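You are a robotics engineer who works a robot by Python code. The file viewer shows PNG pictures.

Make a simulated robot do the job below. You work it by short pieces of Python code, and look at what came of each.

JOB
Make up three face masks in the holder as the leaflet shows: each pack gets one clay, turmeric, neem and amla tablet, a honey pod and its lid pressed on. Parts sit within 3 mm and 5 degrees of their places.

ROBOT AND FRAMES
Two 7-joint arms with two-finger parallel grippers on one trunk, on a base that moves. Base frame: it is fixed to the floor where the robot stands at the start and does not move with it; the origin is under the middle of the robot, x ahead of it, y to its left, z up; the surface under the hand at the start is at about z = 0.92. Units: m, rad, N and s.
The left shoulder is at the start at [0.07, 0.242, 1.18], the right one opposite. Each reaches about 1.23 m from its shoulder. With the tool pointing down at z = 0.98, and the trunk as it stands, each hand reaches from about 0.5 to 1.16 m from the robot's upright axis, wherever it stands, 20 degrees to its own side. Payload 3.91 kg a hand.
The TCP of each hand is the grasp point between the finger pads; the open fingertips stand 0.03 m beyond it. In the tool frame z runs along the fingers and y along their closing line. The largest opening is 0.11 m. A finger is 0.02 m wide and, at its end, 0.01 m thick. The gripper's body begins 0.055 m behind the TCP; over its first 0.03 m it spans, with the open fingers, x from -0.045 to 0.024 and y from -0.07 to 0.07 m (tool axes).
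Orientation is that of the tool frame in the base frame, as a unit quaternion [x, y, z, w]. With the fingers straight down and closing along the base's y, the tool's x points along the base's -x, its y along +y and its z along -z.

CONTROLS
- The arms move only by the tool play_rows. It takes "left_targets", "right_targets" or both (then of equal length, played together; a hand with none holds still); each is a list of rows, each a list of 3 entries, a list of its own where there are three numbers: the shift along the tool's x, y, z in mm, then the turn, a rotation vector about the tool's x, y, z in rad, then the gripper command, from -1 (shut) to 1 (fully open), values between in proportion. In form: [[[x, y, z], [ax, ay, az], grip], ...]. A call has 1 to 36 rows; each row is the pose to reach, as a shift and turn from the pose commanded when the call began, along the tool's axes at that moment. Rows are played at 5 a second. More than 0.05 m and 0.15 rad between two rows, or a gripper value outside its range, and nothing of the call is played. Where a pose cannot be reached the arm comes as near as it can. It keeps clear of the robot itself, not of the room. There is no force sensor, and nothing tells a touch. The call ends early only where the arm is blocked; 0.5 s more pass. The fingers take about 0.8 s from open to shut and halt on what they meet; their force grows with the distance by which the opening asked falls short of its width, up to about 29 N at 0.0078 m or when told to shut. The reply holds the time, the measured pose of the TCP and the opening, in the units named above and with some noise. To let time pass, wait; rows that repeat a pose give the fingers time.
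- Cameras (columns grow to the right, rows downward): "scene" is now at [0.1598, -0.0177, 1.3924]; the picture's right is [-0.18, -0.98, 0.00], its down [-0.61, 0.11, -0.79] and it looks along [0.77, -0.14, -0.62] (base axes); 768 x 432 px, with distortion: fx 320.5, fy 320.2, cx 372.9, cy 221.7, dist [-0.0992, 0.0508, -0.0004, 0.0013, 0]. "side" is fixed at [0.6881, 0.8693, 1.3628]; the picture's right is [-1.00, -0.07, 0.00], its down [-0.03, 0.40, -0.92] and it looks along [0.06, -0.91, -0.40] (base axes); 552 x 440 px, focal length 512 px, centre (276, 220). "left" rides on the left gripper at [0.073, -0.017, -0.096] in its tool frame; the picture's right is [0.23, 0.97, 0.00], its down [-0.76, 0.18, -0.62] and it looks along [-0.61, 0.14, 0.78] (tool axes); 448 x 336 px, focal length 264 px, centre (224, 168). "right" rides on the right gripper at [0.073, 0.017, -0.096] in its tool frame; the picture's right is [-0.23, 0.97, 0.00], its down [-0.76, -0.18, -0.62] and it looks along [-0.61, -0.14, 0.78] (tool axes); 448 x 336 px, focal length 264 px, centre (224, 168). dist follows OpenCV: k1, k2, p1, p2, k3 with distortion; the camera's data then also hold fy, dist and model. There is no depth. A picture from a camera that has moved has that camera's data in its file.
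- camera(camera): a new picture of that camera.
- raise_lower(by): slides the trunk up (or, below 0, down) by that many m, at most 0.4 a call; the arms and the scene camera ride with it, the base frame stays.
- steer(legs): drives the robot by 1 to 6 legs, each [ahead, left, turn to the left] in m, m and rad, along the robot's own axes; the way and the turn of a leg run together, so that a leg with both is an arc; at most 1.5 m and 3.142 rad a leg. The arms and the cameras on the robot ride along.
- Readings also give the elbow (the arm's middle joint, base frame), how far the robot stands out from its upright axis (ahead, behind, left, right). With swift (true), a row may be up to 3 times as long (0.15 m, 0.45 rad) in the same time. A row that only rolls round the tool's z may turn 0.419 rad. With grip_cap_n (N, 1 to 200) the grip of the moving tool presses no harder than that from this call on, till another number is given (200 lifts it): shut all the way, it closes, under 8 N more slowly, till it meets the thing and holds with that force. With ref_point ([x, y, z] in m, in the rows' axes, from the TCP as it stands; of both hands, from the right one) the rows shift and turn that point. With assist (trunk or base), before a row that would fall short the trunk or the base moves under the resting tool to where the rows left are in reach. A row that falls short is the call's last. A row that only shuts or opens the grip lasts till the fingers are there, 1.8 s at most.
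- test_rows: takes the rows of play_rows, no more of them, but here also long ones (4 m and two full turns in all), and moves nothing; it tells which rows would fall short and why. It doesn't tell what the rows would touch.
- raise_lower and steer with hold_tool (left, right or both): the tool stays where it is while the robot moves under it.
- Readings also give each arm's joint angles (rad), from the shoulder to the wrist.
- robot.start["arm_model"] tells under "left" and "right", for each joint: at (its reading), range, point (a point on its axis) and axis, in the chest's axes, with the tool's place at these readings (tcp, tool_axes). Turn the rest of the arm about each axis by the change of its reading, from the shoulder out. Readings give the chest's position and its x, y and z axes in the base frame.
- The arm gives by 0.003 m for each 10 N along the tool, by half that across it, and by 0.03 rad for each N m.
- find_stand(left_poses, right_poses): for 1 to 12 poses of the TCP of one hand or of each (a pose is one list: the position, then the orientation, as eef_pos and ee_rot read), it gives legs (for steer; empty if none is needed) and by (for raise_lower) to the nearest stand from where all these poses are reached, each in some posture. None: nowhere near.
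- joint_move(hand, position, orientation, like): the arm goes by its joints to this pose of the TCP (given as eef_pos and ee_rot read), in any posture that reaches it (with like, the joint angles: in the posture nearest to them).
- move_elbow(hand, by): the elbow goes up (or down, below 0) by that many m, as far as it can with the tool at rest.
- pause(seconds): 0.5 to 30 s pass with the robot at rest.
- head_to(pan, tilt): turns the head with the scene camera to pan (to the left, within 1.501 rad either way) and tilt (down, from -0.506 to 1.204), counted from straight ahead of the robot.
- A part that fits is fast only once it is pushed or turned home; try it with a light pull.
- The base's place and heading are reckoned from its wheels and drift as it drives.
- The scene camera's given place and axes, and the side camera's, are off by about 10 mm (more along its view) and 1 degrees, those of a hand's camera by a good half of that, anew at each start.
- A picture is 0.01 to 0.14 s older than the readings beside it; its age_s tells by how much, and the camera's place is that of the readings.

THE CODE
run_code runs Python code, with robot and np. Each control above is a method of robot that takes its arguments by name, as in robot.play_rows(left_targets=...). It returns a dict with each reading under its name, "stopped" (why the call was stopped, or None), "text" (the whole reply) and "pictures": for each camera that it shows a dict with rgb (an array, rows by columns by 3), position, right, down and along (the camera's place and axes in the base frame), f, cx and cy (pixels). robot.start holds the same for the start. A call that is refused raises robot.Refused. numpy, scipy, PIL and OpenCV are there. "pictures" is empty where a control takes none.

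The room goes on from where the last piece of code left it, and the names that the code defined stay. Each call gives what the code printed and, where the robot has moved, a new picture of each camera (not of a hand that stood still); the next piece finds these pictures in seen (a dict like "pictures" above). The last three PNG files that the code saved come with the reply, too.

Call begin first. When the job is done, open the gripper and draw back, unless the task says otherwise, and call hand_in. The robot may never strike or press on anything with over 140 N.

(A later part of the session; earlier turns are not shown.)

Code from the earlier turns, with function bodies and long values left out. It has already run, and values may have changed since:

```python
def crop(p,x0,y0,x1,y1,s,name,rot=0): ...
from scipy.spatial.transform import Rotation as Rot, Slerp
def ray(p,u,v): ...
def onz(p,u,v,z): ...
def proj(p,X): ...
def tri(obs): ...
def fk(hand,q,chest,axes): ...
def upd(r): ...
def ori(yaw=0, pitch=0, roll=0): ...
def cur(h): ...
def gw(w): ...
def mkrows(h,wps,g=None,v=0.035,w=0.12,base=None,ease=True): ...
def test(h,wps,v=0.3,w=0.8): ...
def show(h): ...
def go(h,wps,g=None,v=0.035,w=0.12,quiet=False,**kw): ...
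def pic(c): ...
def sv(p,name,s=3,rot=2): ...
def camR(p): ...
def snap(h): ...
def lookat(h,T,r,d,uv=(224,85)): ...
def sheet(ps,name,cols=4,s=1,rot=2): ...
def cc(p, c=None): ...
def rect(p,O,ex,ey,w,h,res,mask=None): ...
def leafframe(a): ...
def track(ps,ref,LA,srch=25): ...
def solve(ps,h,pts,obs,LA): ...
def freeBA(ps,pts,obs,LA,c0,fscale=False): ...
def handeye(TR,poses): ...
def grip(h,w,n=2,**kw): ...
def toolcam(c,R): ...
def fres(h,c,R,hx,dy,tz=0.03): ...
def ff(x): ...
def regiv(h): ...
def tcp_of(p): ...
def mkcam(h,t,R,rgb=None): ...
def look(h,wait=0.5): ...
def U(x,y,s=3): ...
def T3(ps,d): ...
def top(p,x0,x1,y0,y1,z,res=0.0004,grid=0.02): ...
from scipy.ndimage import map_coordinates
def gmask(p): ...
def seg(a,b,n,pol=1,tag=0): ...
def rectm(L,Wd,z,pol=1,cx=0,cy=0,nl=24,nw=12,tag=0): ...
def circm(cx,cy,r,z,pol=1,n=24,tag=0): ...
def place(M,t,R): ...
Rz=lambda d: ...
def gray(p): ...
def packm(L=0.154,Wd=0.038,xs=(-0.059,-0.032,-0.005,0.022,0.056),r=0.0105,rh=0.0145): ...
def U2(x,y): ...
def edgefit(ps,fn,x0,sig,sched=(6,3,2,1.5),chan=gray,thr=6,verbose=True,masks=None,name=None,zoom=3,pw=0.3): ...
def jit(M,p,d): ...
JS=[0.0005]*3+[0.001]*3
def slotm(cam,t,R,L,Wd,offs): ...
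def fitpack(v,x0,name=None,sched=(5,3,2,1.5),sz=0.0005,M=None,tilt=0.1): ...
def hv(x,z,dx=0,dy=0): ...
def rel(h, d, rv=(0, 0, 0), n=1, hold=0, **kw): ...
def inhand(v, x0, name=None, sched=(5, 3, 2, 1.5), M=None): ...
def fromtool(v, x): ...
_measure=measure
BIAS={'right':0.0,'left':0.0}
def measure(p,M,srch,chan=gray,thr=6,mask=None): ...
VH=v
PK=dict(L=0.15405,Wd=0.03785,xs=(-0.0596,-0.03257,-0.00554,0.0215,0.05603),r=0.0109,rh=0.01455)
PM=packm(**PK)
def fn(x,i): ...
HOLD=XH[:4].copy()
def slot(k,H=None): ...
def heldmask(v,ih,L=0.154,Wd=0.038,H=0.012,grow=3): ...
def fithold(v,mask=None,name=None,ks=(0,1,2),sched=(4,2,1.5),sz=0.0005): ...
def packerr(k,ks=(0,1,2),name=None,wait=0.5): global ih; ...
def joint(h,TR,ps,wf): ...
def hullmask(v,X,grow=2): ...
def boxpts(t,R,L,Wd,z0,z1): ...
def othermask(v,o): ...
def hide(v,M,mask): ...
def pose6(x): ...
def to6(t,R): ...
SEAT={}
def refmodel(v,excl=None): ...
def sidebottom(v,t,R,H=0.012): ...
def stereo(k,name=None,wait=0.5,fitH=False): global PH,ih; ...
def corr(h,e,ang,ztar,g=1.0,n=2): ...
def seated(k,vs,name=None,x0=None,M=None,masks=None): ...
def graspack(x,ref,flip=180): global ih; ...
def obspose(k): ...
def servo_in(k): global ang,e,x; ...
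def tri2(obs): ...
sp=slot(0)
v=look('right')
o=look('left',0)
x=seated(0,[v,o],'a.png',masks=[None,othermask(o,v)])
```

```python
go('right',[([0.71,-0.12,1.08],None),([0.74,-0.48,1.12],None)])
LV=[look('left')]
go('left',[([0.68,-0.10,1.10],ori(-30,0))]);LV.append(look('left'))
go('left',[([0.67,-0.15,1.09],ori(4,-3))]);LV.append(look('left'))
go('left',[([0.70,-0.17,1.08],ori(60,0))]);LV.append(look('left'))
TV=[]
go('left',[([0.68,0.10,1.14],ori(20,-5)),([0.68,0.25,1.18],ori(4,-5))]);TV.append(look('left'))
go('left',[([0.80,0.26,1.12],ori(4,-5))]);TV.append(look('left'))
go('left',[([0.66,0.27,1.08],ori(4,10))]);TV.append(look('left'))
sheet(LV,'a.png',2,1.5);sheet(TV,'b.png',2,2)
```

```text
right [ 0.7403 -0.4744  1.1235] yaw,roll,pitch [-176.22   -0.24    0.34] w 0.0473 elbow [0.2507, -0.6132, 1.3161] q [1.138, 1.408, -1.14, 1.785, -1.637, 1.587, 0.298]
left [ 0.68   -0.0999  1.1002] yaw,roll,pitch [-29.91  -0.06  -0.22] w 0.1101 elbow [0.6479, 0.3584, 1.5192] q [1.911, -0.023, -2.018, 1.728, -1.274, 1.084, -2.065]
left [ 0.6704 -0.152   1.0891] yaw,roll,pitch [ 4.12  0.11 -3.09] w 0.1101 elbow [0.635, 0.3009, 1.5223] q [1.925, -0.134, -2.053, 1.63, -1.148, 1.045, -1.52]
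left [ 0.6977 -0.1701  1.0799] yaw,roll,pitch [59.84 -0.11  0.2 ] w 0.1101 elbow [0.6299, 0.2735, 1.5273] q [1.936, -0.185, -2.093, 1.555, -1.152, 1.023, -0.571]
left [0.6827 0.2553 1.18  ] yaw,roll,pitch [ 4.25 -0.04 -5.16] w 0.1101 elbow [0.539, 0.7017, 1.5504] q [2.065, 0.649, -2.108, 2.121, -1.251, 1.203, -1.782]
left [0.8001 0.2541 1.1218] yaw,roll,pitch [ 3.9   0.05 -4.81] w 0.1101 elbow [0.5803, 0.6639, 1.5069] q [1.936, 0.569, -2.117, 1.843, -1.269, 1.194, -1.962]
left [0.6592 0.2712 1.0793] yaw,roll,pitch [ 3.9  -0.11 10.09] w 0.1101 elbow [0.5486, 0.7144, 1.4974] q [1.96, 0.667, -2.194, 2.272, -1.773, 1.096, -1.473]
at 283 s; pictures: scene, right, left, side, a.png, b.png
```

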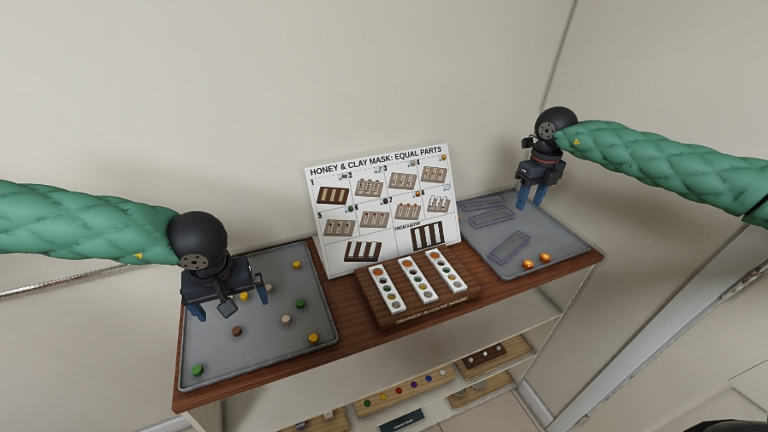

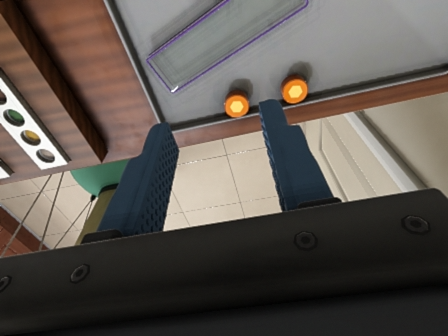

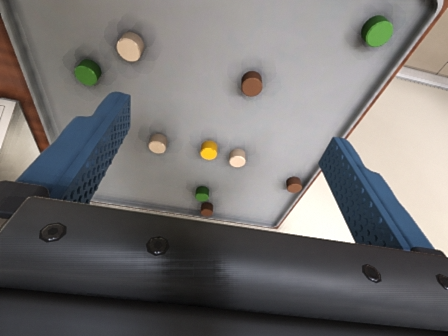

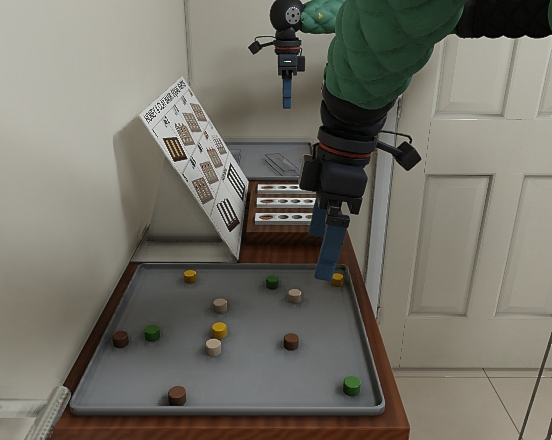

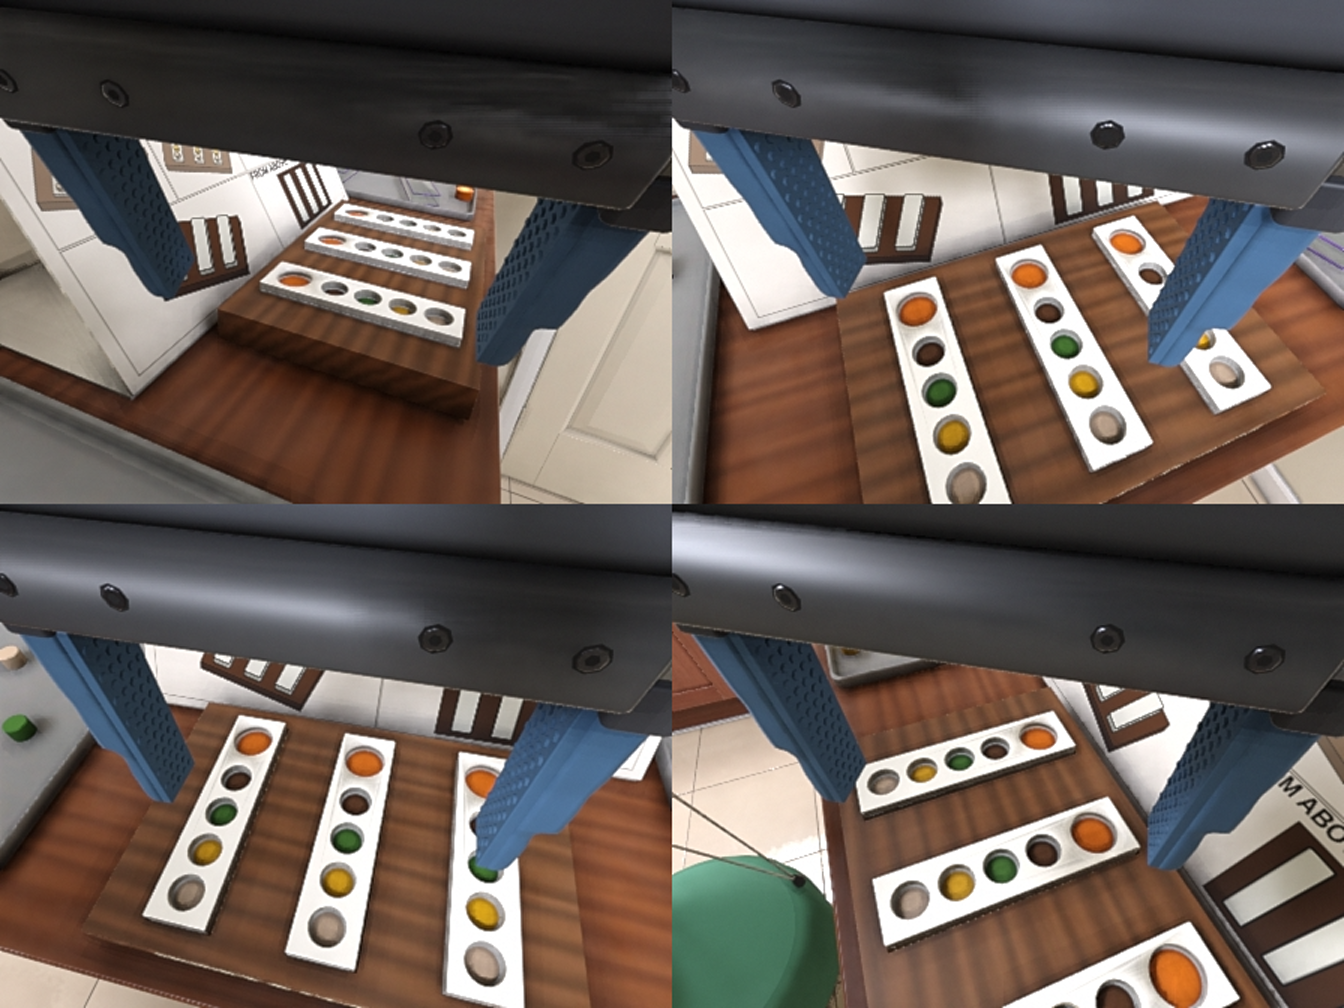

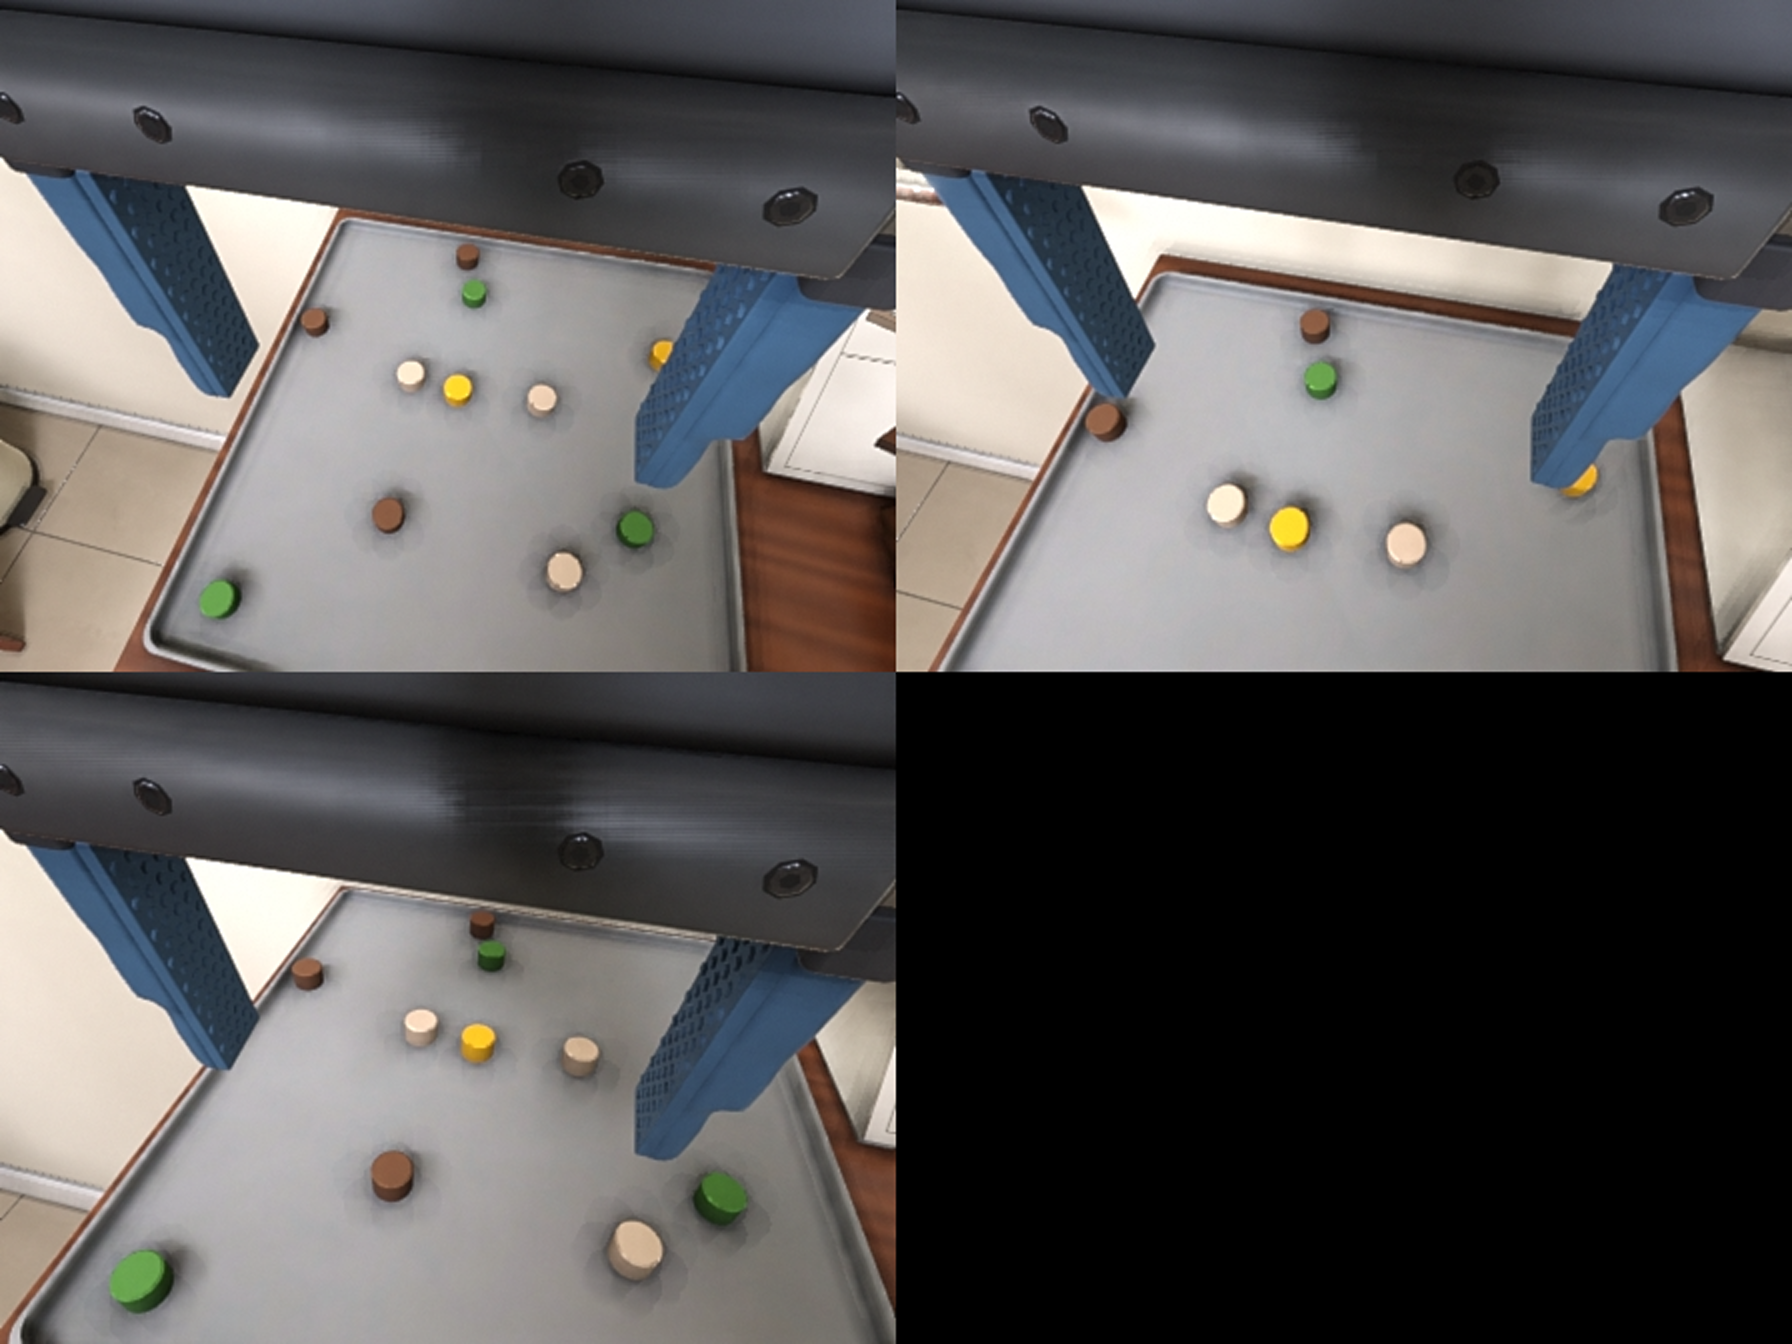

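```python
def measure(p,M,srch,chan=gray,thr=6,mask=None):
    ok,uv,n=_measure(p,M,srch,chan,thr,mask)
    pol=np.where(abs(M[:,6])==1,M[:,6],0)
    uv=uv-n*(pol*BIAS.get(p.get('hand'),0))[:,None]
    k=np.where(M[:,6]==3)[0]
    if len(k):
        Mk=M[k];c=proj(p,Mk[:,:3]);nk=n[k];t=np.c_[nk[:,1],-nk[:,0]]
        s=np.arange(-srch-1,srch+1.01,0.25);pr=[]
        for ch in range(3):
            g=p['rgb'][...,ch].astype(np.float32);a=0
            for kk in(-0.7,0,0.7):
                q=c[:,None]+nk[:,None]*s[None,:,None]+kk*t[:,None]-0.5
                a=a+map_coordinates(g,[q[...,1],q[...,0]],order=3,mode='nearest')/3
            pr.append(a)
        pr=np.array(pr);sc=np.linalg.norm(pr[...,:-4]-pr[...,4:],axis=0)/1.7;ss=s[2:-2]
        pk=np.zeros_like(sc,bool);pk[:,1:-1]=(sc[:,1:-1]>=sc[:,:-2])&(sc[:,1:-1]>sc[:,2:])
        v=np.where(pk,sc*np.exp(-0.5*(ss/(srch*0.8))**2),0);i=np.clip(v.argmax(1),1,len(ss)-2);a=np.arange(len(k))
        den=sc[a,i-1]-2*sc[a,i]+sc[a,i+1];d=ss[i]+0.125*(sc[a,i-1]-sc[a,i+1])/np.where(abs(den)<1e-6,-1,den)
        mk=gmask(p) if not p.get('nomask') else np.full((336,448),255,np.uint8)
        if mask is not None: mk=mk&mask
        q=c[:,None]+nk[:,None]*np.array([-1,0,1])[None,:,None]-0.5
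        ok[k]=(map_coordinates(mk,[q[...,1],q[...,0]],order=0,cval=0)>0).all(1)&(v[a,i]>0)&(sc[a,i]>thr)
        uv[k]=c+nk*d[:,None]
    return ok,uv,n
def cylm(cam,t,R,r,H,n=32,fulltop=False):
    # t: centre of the top face
    c=R.inv().apply(cam['position']-t);a0=np.arctan2(c[1],c[0]);d=np.hypot(c[0],c[1])
    h=np.arccos(min(0.99,r/d))
    def arc(a,z): return np.c_[r*np.cos(a),r*np.sin(a),np.full(len(a),z),-np.sin(a),np.cos(a),0*a,np.full(len(a),3),0*a]
    Ms=[arc(a0+np.linspace(h+0.1,2*np.pi-h-0.1,n//2+4),0),arc(a0+np.linspace(-h+0.15,h-0.15,n//2),-H)]
    if fulltop: Ms.append(arc(a0+np.linspace(-h+0.1,h-0.1,n//2),0))
    for sg in(-1,1):
        p=[r*np.cos(a0+sg*h),r*np.sin(a0+sg*h)]
        Ms.append(seg(p+[0],p+[-H],5,3))
    return place(np.vstack(Ms),t,R)
I3=Rot.identity()
TP=dict(c1=(0,563,571),c2=(0,542,398),c3=(0,410,373),y2=(0,457,387),y3=(1,1580,480),g1=(0,636,527),g2=(0,217,599),g3=(0,474,291),b1=(0,388,514),b2=(0,314,320),b3=(0,467,254))
TAB={k:onz(TV[i],*U2(x,y),0.937) for k,(i,x,y) in TP.items()}
ks=[k for k in TAB if k!='y3']
def fn(x,i): return jit(np.vstack([cylm(TV[i],np.r_[x[3+2*j:5+2*j],x[0]],I3,x[1],x[2]) for j in range(len(ks))]),TV[i],x[3+2*len(ks)+6*i:][:6])
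x=edgefit(TV,fn,np.r_[0.937,0.0095,0.013,np.ravel([TAB[k][:2] for k in ks]),np.zeros(18)],np.r_[[0.003]*(3+2*len(ks)),JS*3],sched=(3,2,1.5),pw=1,name='a.png',zoom=2)
print(x[:3])
for j,k in enumerate(ks): TAB[k]=np.r_[x[3+2*j:5+2*j],x[0]]
TAB['y1']=np.array([0.632,0.131,x[0]]);print(TAB)
def fn(x,i): return jit(np.vstack([place(PM,*pose6(x[6*k:6*k+6])) for k in range(3)]),LV[i],x[18+6*i:][:6])
x=edgefit(LV,fn,np.r_[SEAT[0],SEAT[1],SEAT[2],np.zeros(24)],np.r_[([0.003]*3+[1]*3)*3,JS*4],sched=(3,2,1.5),pw=1)
print(x[:18].reshape(3,6),np.array([SEAT[k] for k in range(3)]),x[18:].reshape(-1,6)*1000,sep='\n');SEATL={k:x[6*k:6*k+6] for k in range(3)}
crop(VH,150,0,300,230,6,'b.png',2)
```

```text
n 1170 med|r| 0.14 inl 1035
[0.9392 0.0098 0.0131]
{'c1': array([0.6944, 0.1858, 0.9392]), 'c2': array([0.8046, 0.2213, 0.9392]), 'c3': array([0.7973, 0.3195, 0.9392]), 'y2': array([0.7955, 0.2824, 0.9392]), 'y3': array([0.8642, 0.1363, 0.937 ]), 'g1': array([0.7317, 0.1474, 0.9392]), 'g2': array([0.6205, 0.3796, 0.9392]), 'g3': array([0.8862, 0.2948, 0.9392]), 'b1': array([0.6956, 0.3   , 0.9392]), 'b2': array([0.8229, 0.411 , 0.9392]), 'b3': array([0.9249, 0.3113, 0.9392]), 'y1': array([0.632 , 0.131 , 0.9392])}
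n 1994 med|r| 0.11 inl 1878
[[ 0.7042 -0.0676  0.9562  4.1026  0.0924  0.0486]
 [ 0.7097 -0.1527  0.9563  3.9863  0.0009  0.0448]
 [ 0.7161 -0.2377  0.9564  4.1238 -0.0339  0.074 ]]
[[ 0.7036 -0.0679  0.9566  4.1608 -0.0226 -0.1451]
 [ 0.7091 -0.1528  0.9569  4.0328  0.0775 -0.0945]
 [ 0.7155 -0.2374  0.9569  4.134   0.2174 -0.1966]]
[[-0.5352 -0.2352 -0.0974  0.1892  0.2167 -0.8371]
 [-0.1865  0.3573  0.1867  0.1584  0.1122 -0.3395]
 [ 0.7792  0.1175 -0.0267 -0.1273 -0.2104  0.4052]
 [-0.0088 -0.236  -0.106  -0.1409 -0.1582  0.2432]]
at 283 s; pictures: a.png, b.png
```

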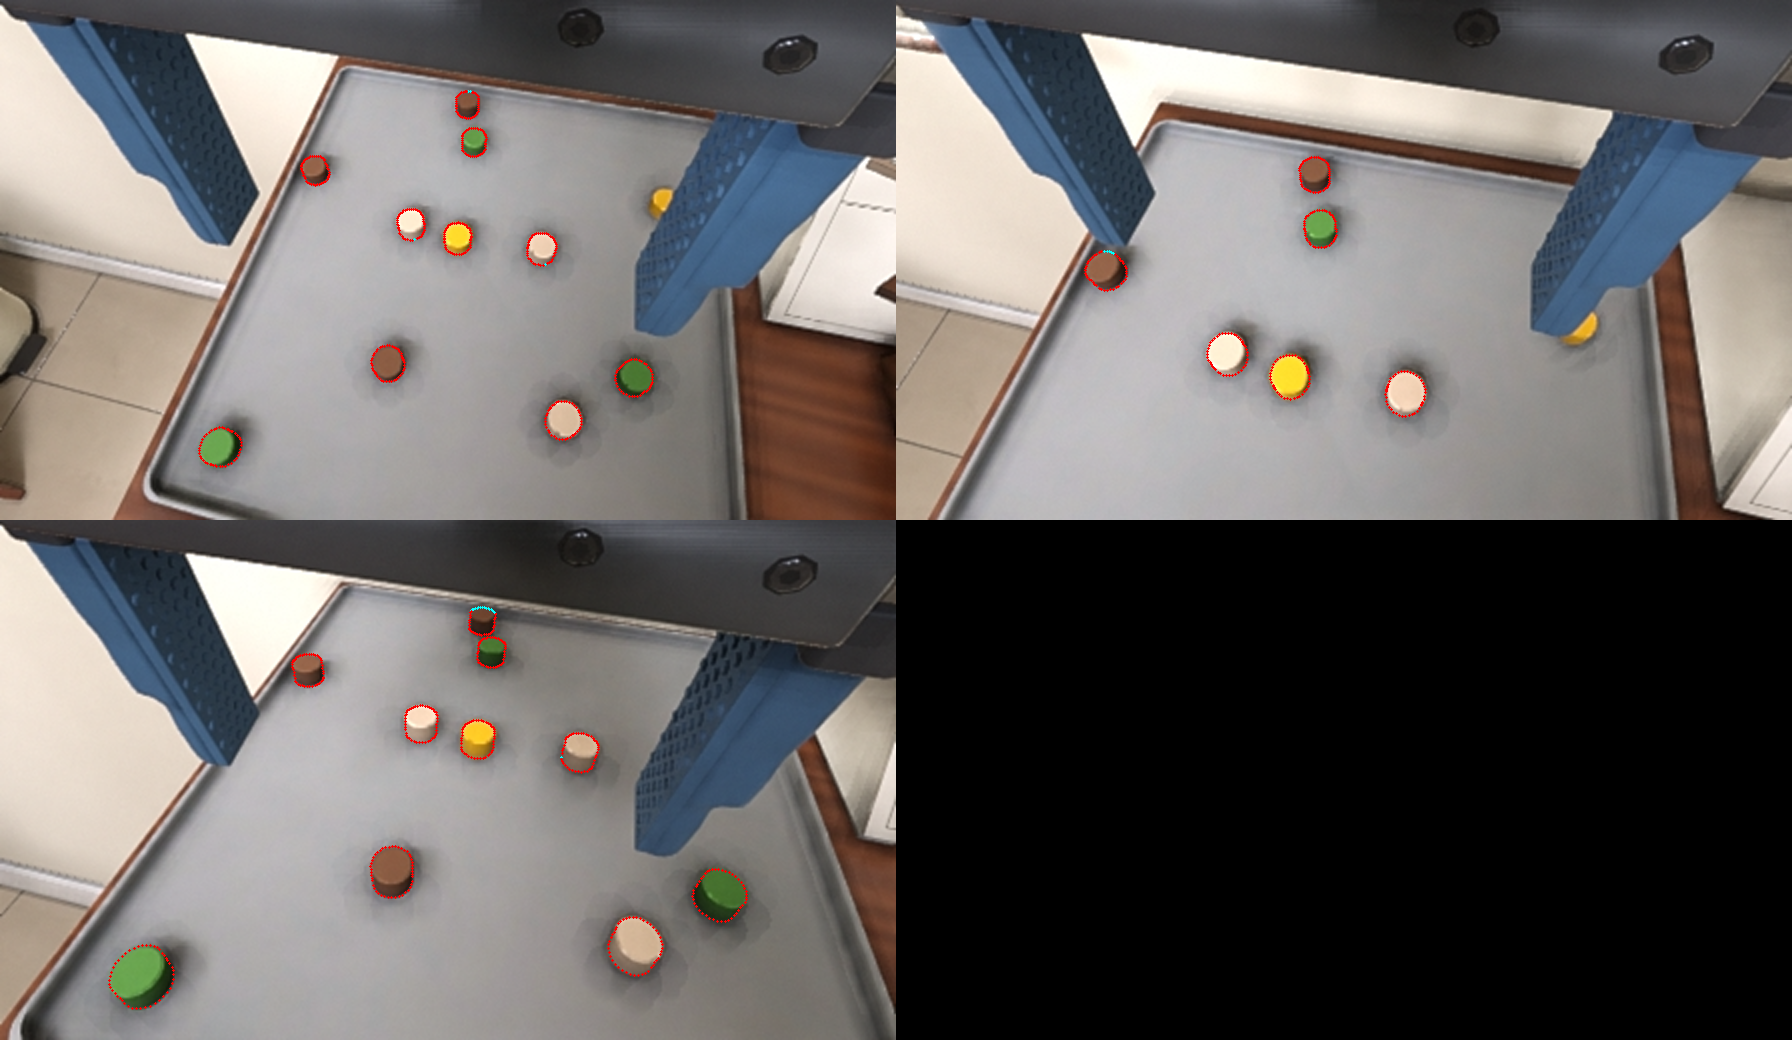

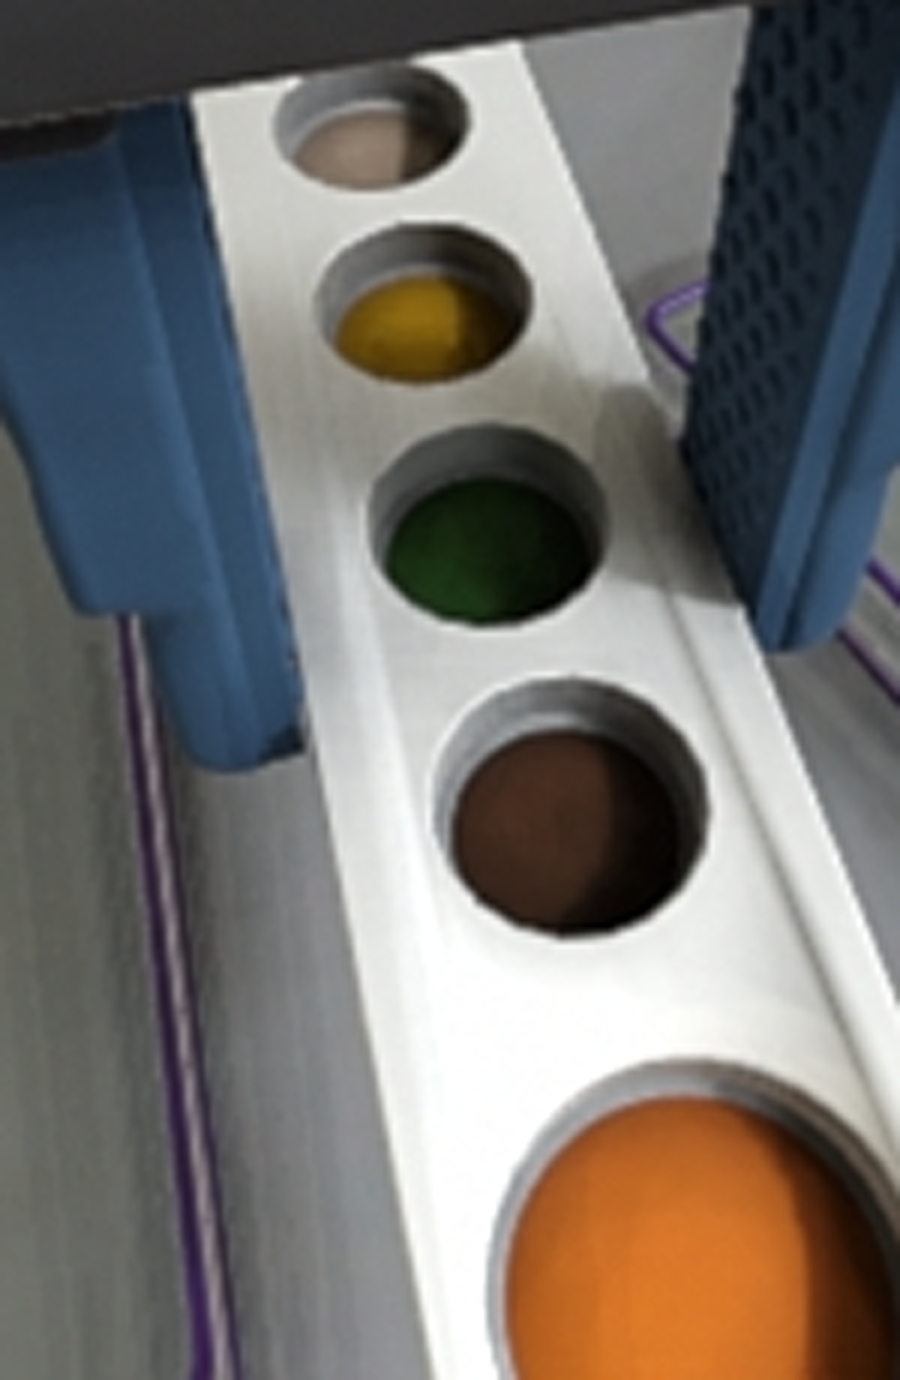

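```python
TB=dict(r=0.0098,H=0.0131)
def fitcyl(v,t0,r,H,name=None,sz=0.0005,sched=(5,3,2,1.5),R=I3,verbose=False,fulltop=False):
    fn=lambda x,i:cylm(v,x,R,r,H,fulltop=fulltop)
    return edgefit([v],fn,t0,[0.004,0.004,sz],sched=sched,pw=1,name=name,verbose=verbose)
t=TAB['c1']
go('left',[([t[0],t[1],1.0],ori(4))],g=gw(0.036),v=0.025)
CV=[look('left')];x=fitcyl(CV[0],t,**TB);print(x,edgefit.q)
go('left',[([x[0],x[1],x[2]+0.0225],ori(4))],v=0.012)
CV.append(look('left'));x=fitcyl(CV[1],t,**TB,name='a.png');print(x,edgefit.q,CV[1]['t']-x)
vs=CV+[TV[0],TV[2]]
xx=edgefit(vs,lambda x,i:jit(cylm(vs[i],x[:3],I3,x[3],x[4],fulltop=i<2),vs[i],x[5+6*i:][:6]),np.r_[t,0.0098,0.0131,np.zeros(24)],np.r_[[0.003]*5,JS*4],sched=(3,2,1.5),pw=1);print(xx[:5])
crop(CV[1],160,90,290,190,9,'b.png',2)
```

```text
left [0.6948 0.1839 0.9979] yaw,roll,pitch [ 3.9   0.   -0.11] w 0.0353 elbow [0.619, 0.6199, 1.4392] q [1.784, 0.471, -2.147, 2.028, -1.614, 1.058, -1.562]
[0.6939 0.1856 0.9392] (43, 0.21894026002371347, 38)
left [0.694  0.1866 0.9626] yaw,roll,pitch [ 3.9  0.  -0. ] w 0.0353 elbow [0.6232, 0.6134, 1.4195] q [1.747, 0.459, -2.178, 2.007, -1.66, 1.025, -1.55]
[0.6942 0.1851 0.9394] (45, 0.24057011786798435, 43) [-0.0001  0.0017  0.0231]
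n 210 med|r| 0.12 inl 191
[0.6948 0.1856 0.938  0.01   0.0128]
at 286 s; pictures: scene, left, side, a.png, b.png
```

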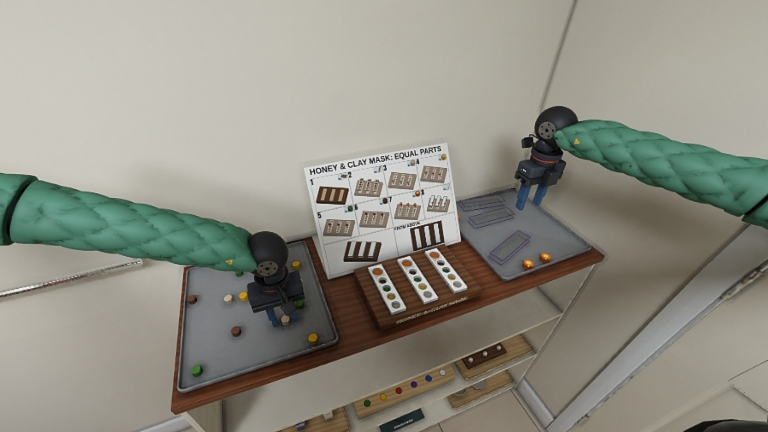

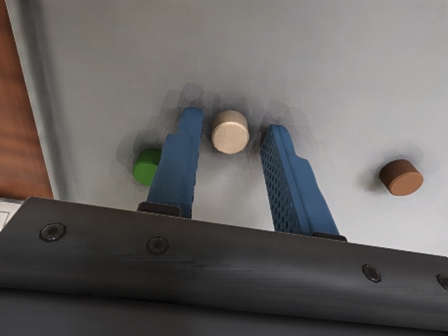

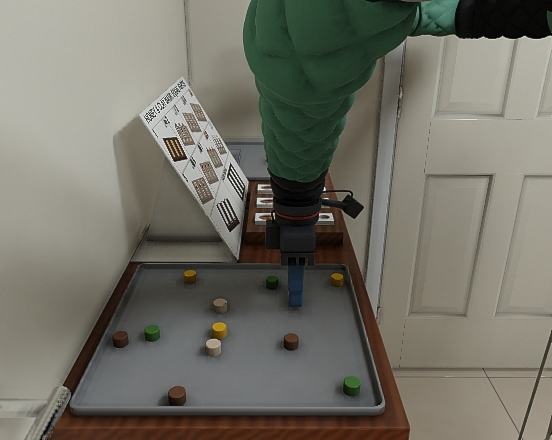

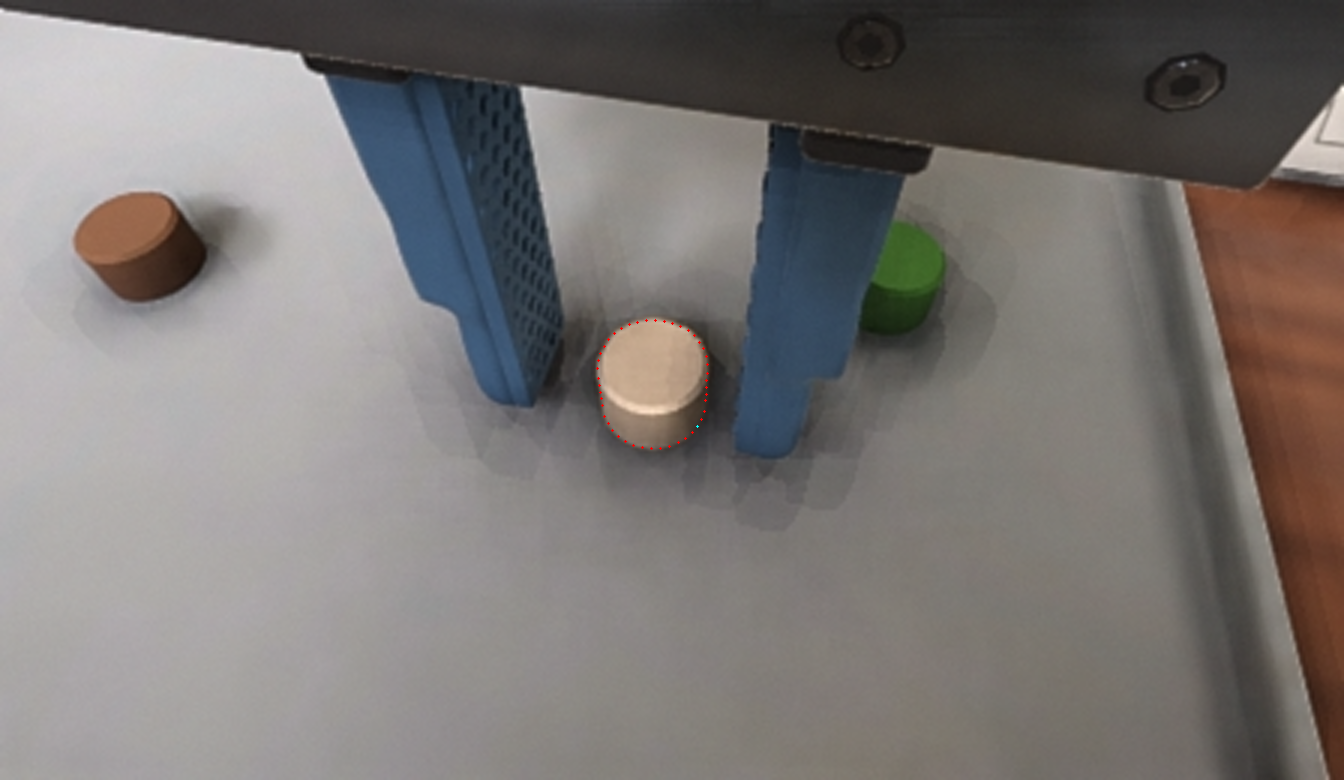

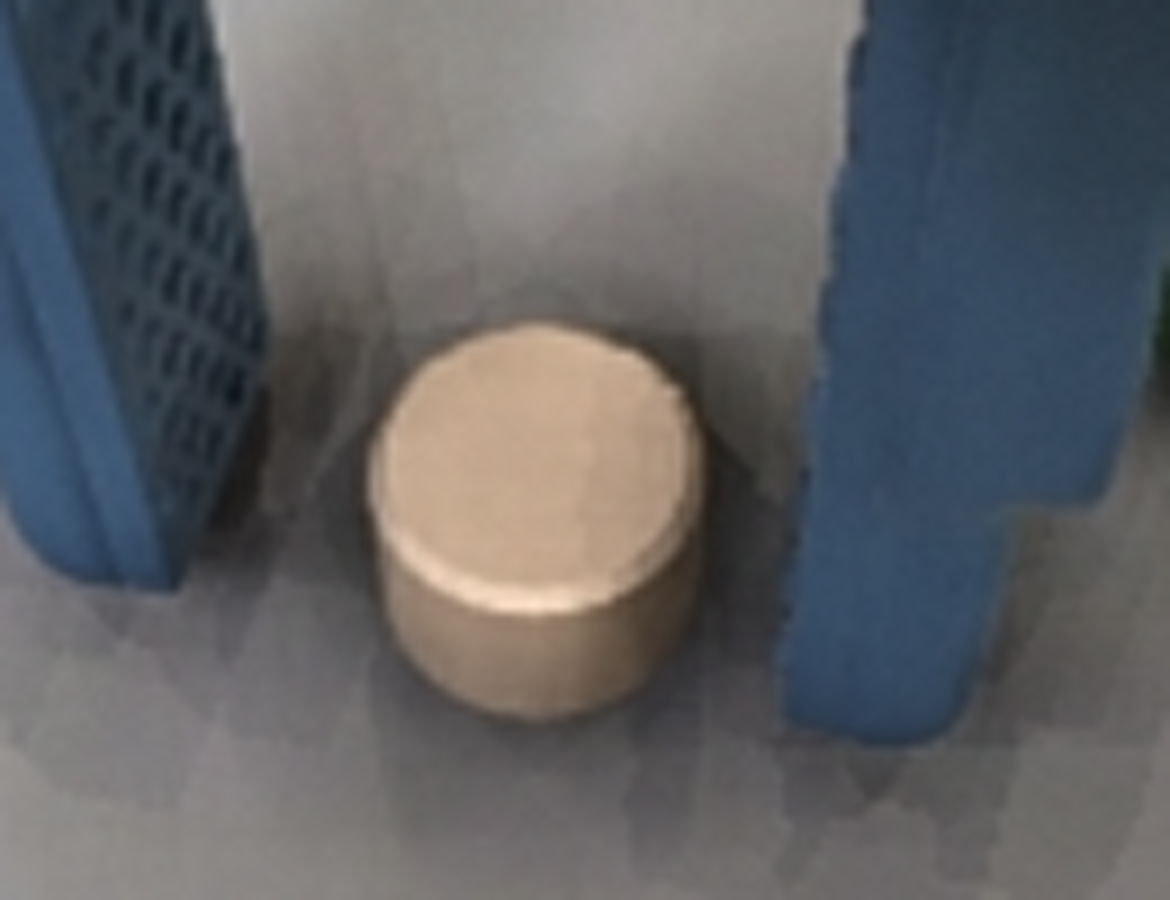

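```python
TB=dict(r=0.0100,H=0.0128);TZ=0.938
def nearfinger(v):
    h=v['hand'];sg=-1 if h=='left' else 1
    X=np.array([[x,sg*y,z] for x in(-0.0098,0.0098) for y in(v['w']/2+0.0003,v['w']/2+0.012) for z in(-0.04,0.030)])
    return hullmask(v,v['R'].apply(X)+v['t'],0)
def cylinhand(v,pt,Rrel,dims,name=None,sz=0.0005):
    q=dict(v);q['nomask']=True
    fn=lambda x,i:cylm(q,v['t']+v['R'].apply(x),v['R']*Rrel,dims['r'],dims['H'])
    return edgefit([q],fn,pt,[0.003,0.0005,sz],sched=(3,2,1.5),pw=1,name=name,verbose=False,masks=[nearfinger(v)])
def pickcyl(h,t,R,dims,zt,depth=0.0075,cap=8,name='a.png',off=(0,0,0)):
    # assumes the hand hovers above, opened
    tgt=lambda x:x+np.array(off)-R.apply([0,0,0.03-depth])
    x=np.r_[t[:2],zt];zs=[]
    for it in range(4):
        v=look(h);x=fitcyl(v,np.r_[x[:2],zt],**dims,sz=0.0004);d=v['t']-tgt(x);dl=R.inv().apply(d)
        print(' pick rel',np.round(dl*1000,1),edgefit.q)
        assert edgefit.q[2]>18
        if abs(dl[0])<0.0012 and abs(dl[1])<0.0012 and abs(dl[2])<0.0009: break
        go(h,[(tgt(x),R)],v=0.012,quiet=True)
    w=grip(h,0,n=1,grip_cap_n=cap)
    v=look(h);Rrel=v['R'].inv()
    pt=v['R'].inv().apply(x-v['t']);pt[1]=0
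    pt=cylinhand(v,pt,Rrel,dims,sz=0.0004)
    rel(h,[0,0,0.05],n=4)
    v=look(h);pt2=cylinhand(v,pt,Rrel,dims,name,sz=0.0003)
    print(' w',w,v['w'],'in hand',np.round(pt*1000,2),np.round(pt2*1000,2),edgefit.q)
    return pt2,Rrel
pt,Rrel=pickcyl('left',TAB['c1'],ori(4),TB,TZ)
```

```text
pick rel [ 0.6  1.6 -1.9] (45, 0.1550175795406299, 41)
 pick rel [-0.4 -0.7  0.3] (46, 0.17872558268045935, 42)
 w 0.019 0.019 in hand [ 1.    0.11 23.03] [ 1.12  0.14 23.02] (33, 0.21219077686696464, 26)
at 292 s; pictures: scene, left, side, a.png
```

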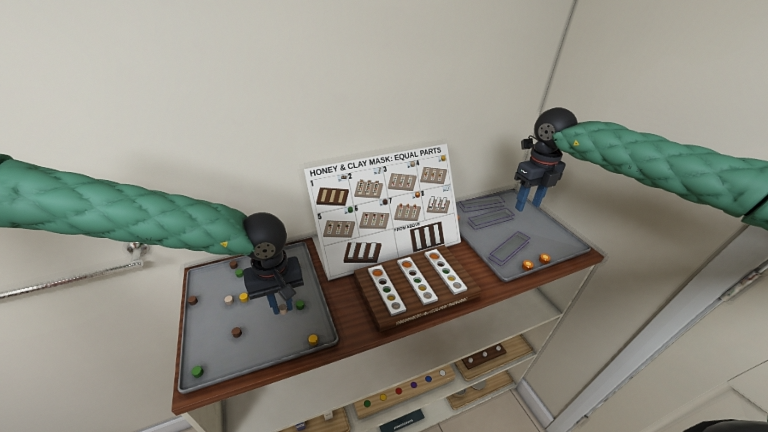

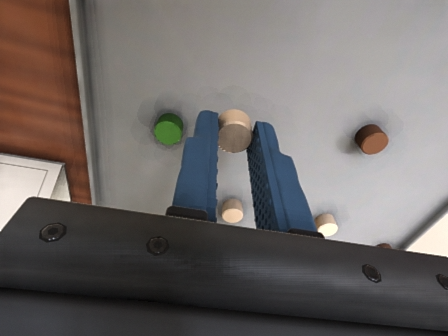

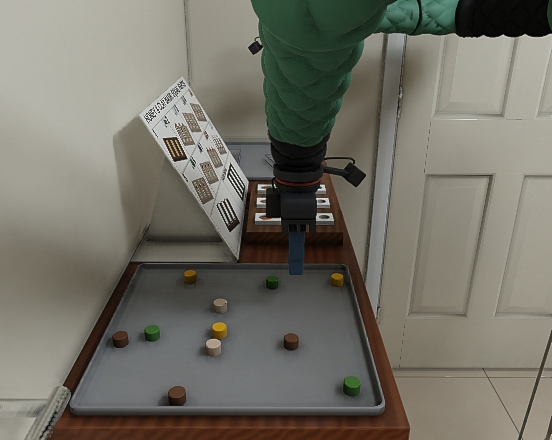

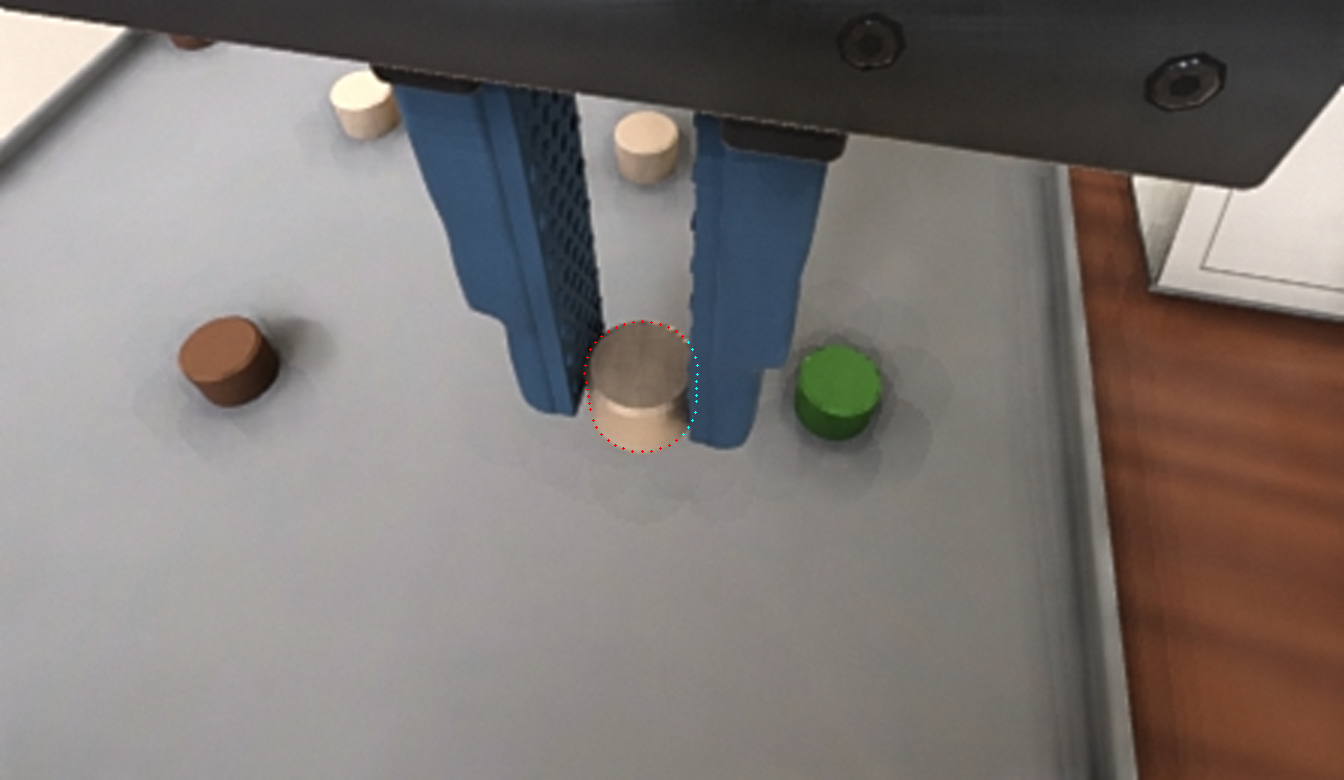

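```python
SEAT={k:np.r_[SEATL[k][:2],0.9564,SEATL[k][3],0,0] for k in range(3)}
FILLED={}  # (k,j)->(protrusion, radius)
def well(k,j,S=None):
    t,R=pose6(SEAT[k] if S is None else S);return t+R.apply([PK['xs'][j],0,0])
def cylpts(t,R,r,z0,z1):
    a=np.arange(16)*np.pi/8
    return R.apply(np.array([[r*np.cos(b),r*np.sin(b),z] for b in a for z in(z0,z1)]))+t
def fillmask(v,grow=2):
    m=np.full((336,448),255,np.uint8)
    for (k,j),(p,r) in FILLED.items(): m&=hullmask(v,cylpts(well(k,j),I3,r+0.001,0,p),grow)
    return m
def packview(v,k,mask,name=None,sched=(4,2,1.5)):
    # returns pose of pack k as seen in this view's frame
    others=np.vstack([place(PM,*pose6(SEAT[i])) for i in range(3) if i!=k])
    fn=lambda x,i:jit(np.vstack([place(PM,*pose6(SEAT[k]+np.r_[x[6:8],0,x[8],0,0])),others]),v,x[:6])
    x=edgefit([v],fn,np.zeros(9),np.r_[[0.001]*3,[0.001]*3,0.0003,0.0003,0.1],sched=sched,pw=1,name=name,masks=[mask],verbose=False)
    t,R=pose6(SEAT[k]+np.r_[x[6:8],0,x[8],0,0]);G=Rot.from_rotvec(x[3:6])
    return to6(G.apply(t-v['t'])+v['t']+x[:3],G*R),x
def cylerr(h,k,j,dims,name=None,refit=True):
    global pt
    v=look(h)
    p0=pt
    p1=cylinhand(v,pt,Rrel,dims,sz=0.0002);q1=edgefit.q
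    t=v['t']+v['R'].apply(pt);R=v['R']*Rrel
    m=fillmask(v)&hullmask(v,cylpts(t,R,dims['r'],0.001,-dims['H']-0.001),3)
    Sx,x=packview(v,k,m,name)
    e=t+R.apply([0,0,-dims['B']])-well(k,j,Sx)
    print('  err',np.round(e*1000,2),'tilt',np.round(R.as_rotvec(degrees=True)[:2] if False else np.degrees(R.apply([0,0,1])[:2]),2),'slip',np.round((p1-p0)*1000,2),q1[2],'jit',np.round(x[:3]*1000,1),np.round(x[6:8]*1000,1),edgefit.q[2],round(edgefit.q[1],2))
    return e,p1-p0
TB['B']=0.014
def over(h,k,j,dims,R,via=()):
    W_=well(k,j);Rt=R*Rrel
    tcp=lambda dz:W_+[0,0,dz]-R.apply(pt)-Rt.apply([0,0,-dims['B']])
    go(h,list(via)+[(tcp(0.05),R)],v=0.035,quiet=True)
    go(h,[(tcp(0.010),R)],v=0.014,quiet=True)
    e,s_=cylerr(h,k,j,dims)
    rel(h,-e+[0,0,0.0028],n=2);e,s_=cylerr(h,k,j,dims)
    for it in range(8):
        if np.hypot(*e[:2])<0.0005 and e[2]<0.0035: break
        rel(h,np.r_[-0.7*e[:2],-0.5*(e[2]-0.002)]);e,s_=cylerr(h,k,j,dims)
    return e
e=over('left',2,0,TB,ori(4),via=[([0.67,0.08,1.05],ori(4))]);e,s_=cylerr('left',2,0,TB,'a.png')
```

```text
err [ 1.28 -2.05  9.08] tilt [-0.08  0.35] slip [ 0.02 -0.01 -0.  ] 28 jit [ 0.4  0.8 -0.1] [-0.   0.1] 232 0.09
  err [-0.42 -0.89  3.08] tilt [-0.06  0.36] slip [ 0.14 -0.06 -0.  ] 26 jit [ 0.4  0.2 -0.3] [-0.1  0.1] 196 0.14
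  err [-0.14 -0.86  2.4 ] tilt [-0.08  0.35] slip [ 0.12 -0.06 -0.  ] 26 jit [ 0.4  0.6 -0.5] [0.  0.1] 197 0.09
  err [-0.39 -0.44  2.57] tilt [-0.14  0.35] slip [ 0.15 -0.07  0.  ] 27 jit [ 0.1  0.4 -0.5] [-0.   0.1] 194 0.09
  err [ 0.25 -0.03  2.75] tilt [-0.06  0.35] slip [ 0.09 -0.08  0.  ] 28 jit [ 0.2 -0.4 -0. ] [-0.1  0. ] 196 0.1
  err [ 0.4  -0.    2.69] tilt [-0.12  0.35] slip [ 0.1  -0.08  0.  ] 28 jit [ 0.2 -0.5  0.1] [-0.1  0.1] 195 0.11
at 301 s; pictures: scene, left, side, a.png
```

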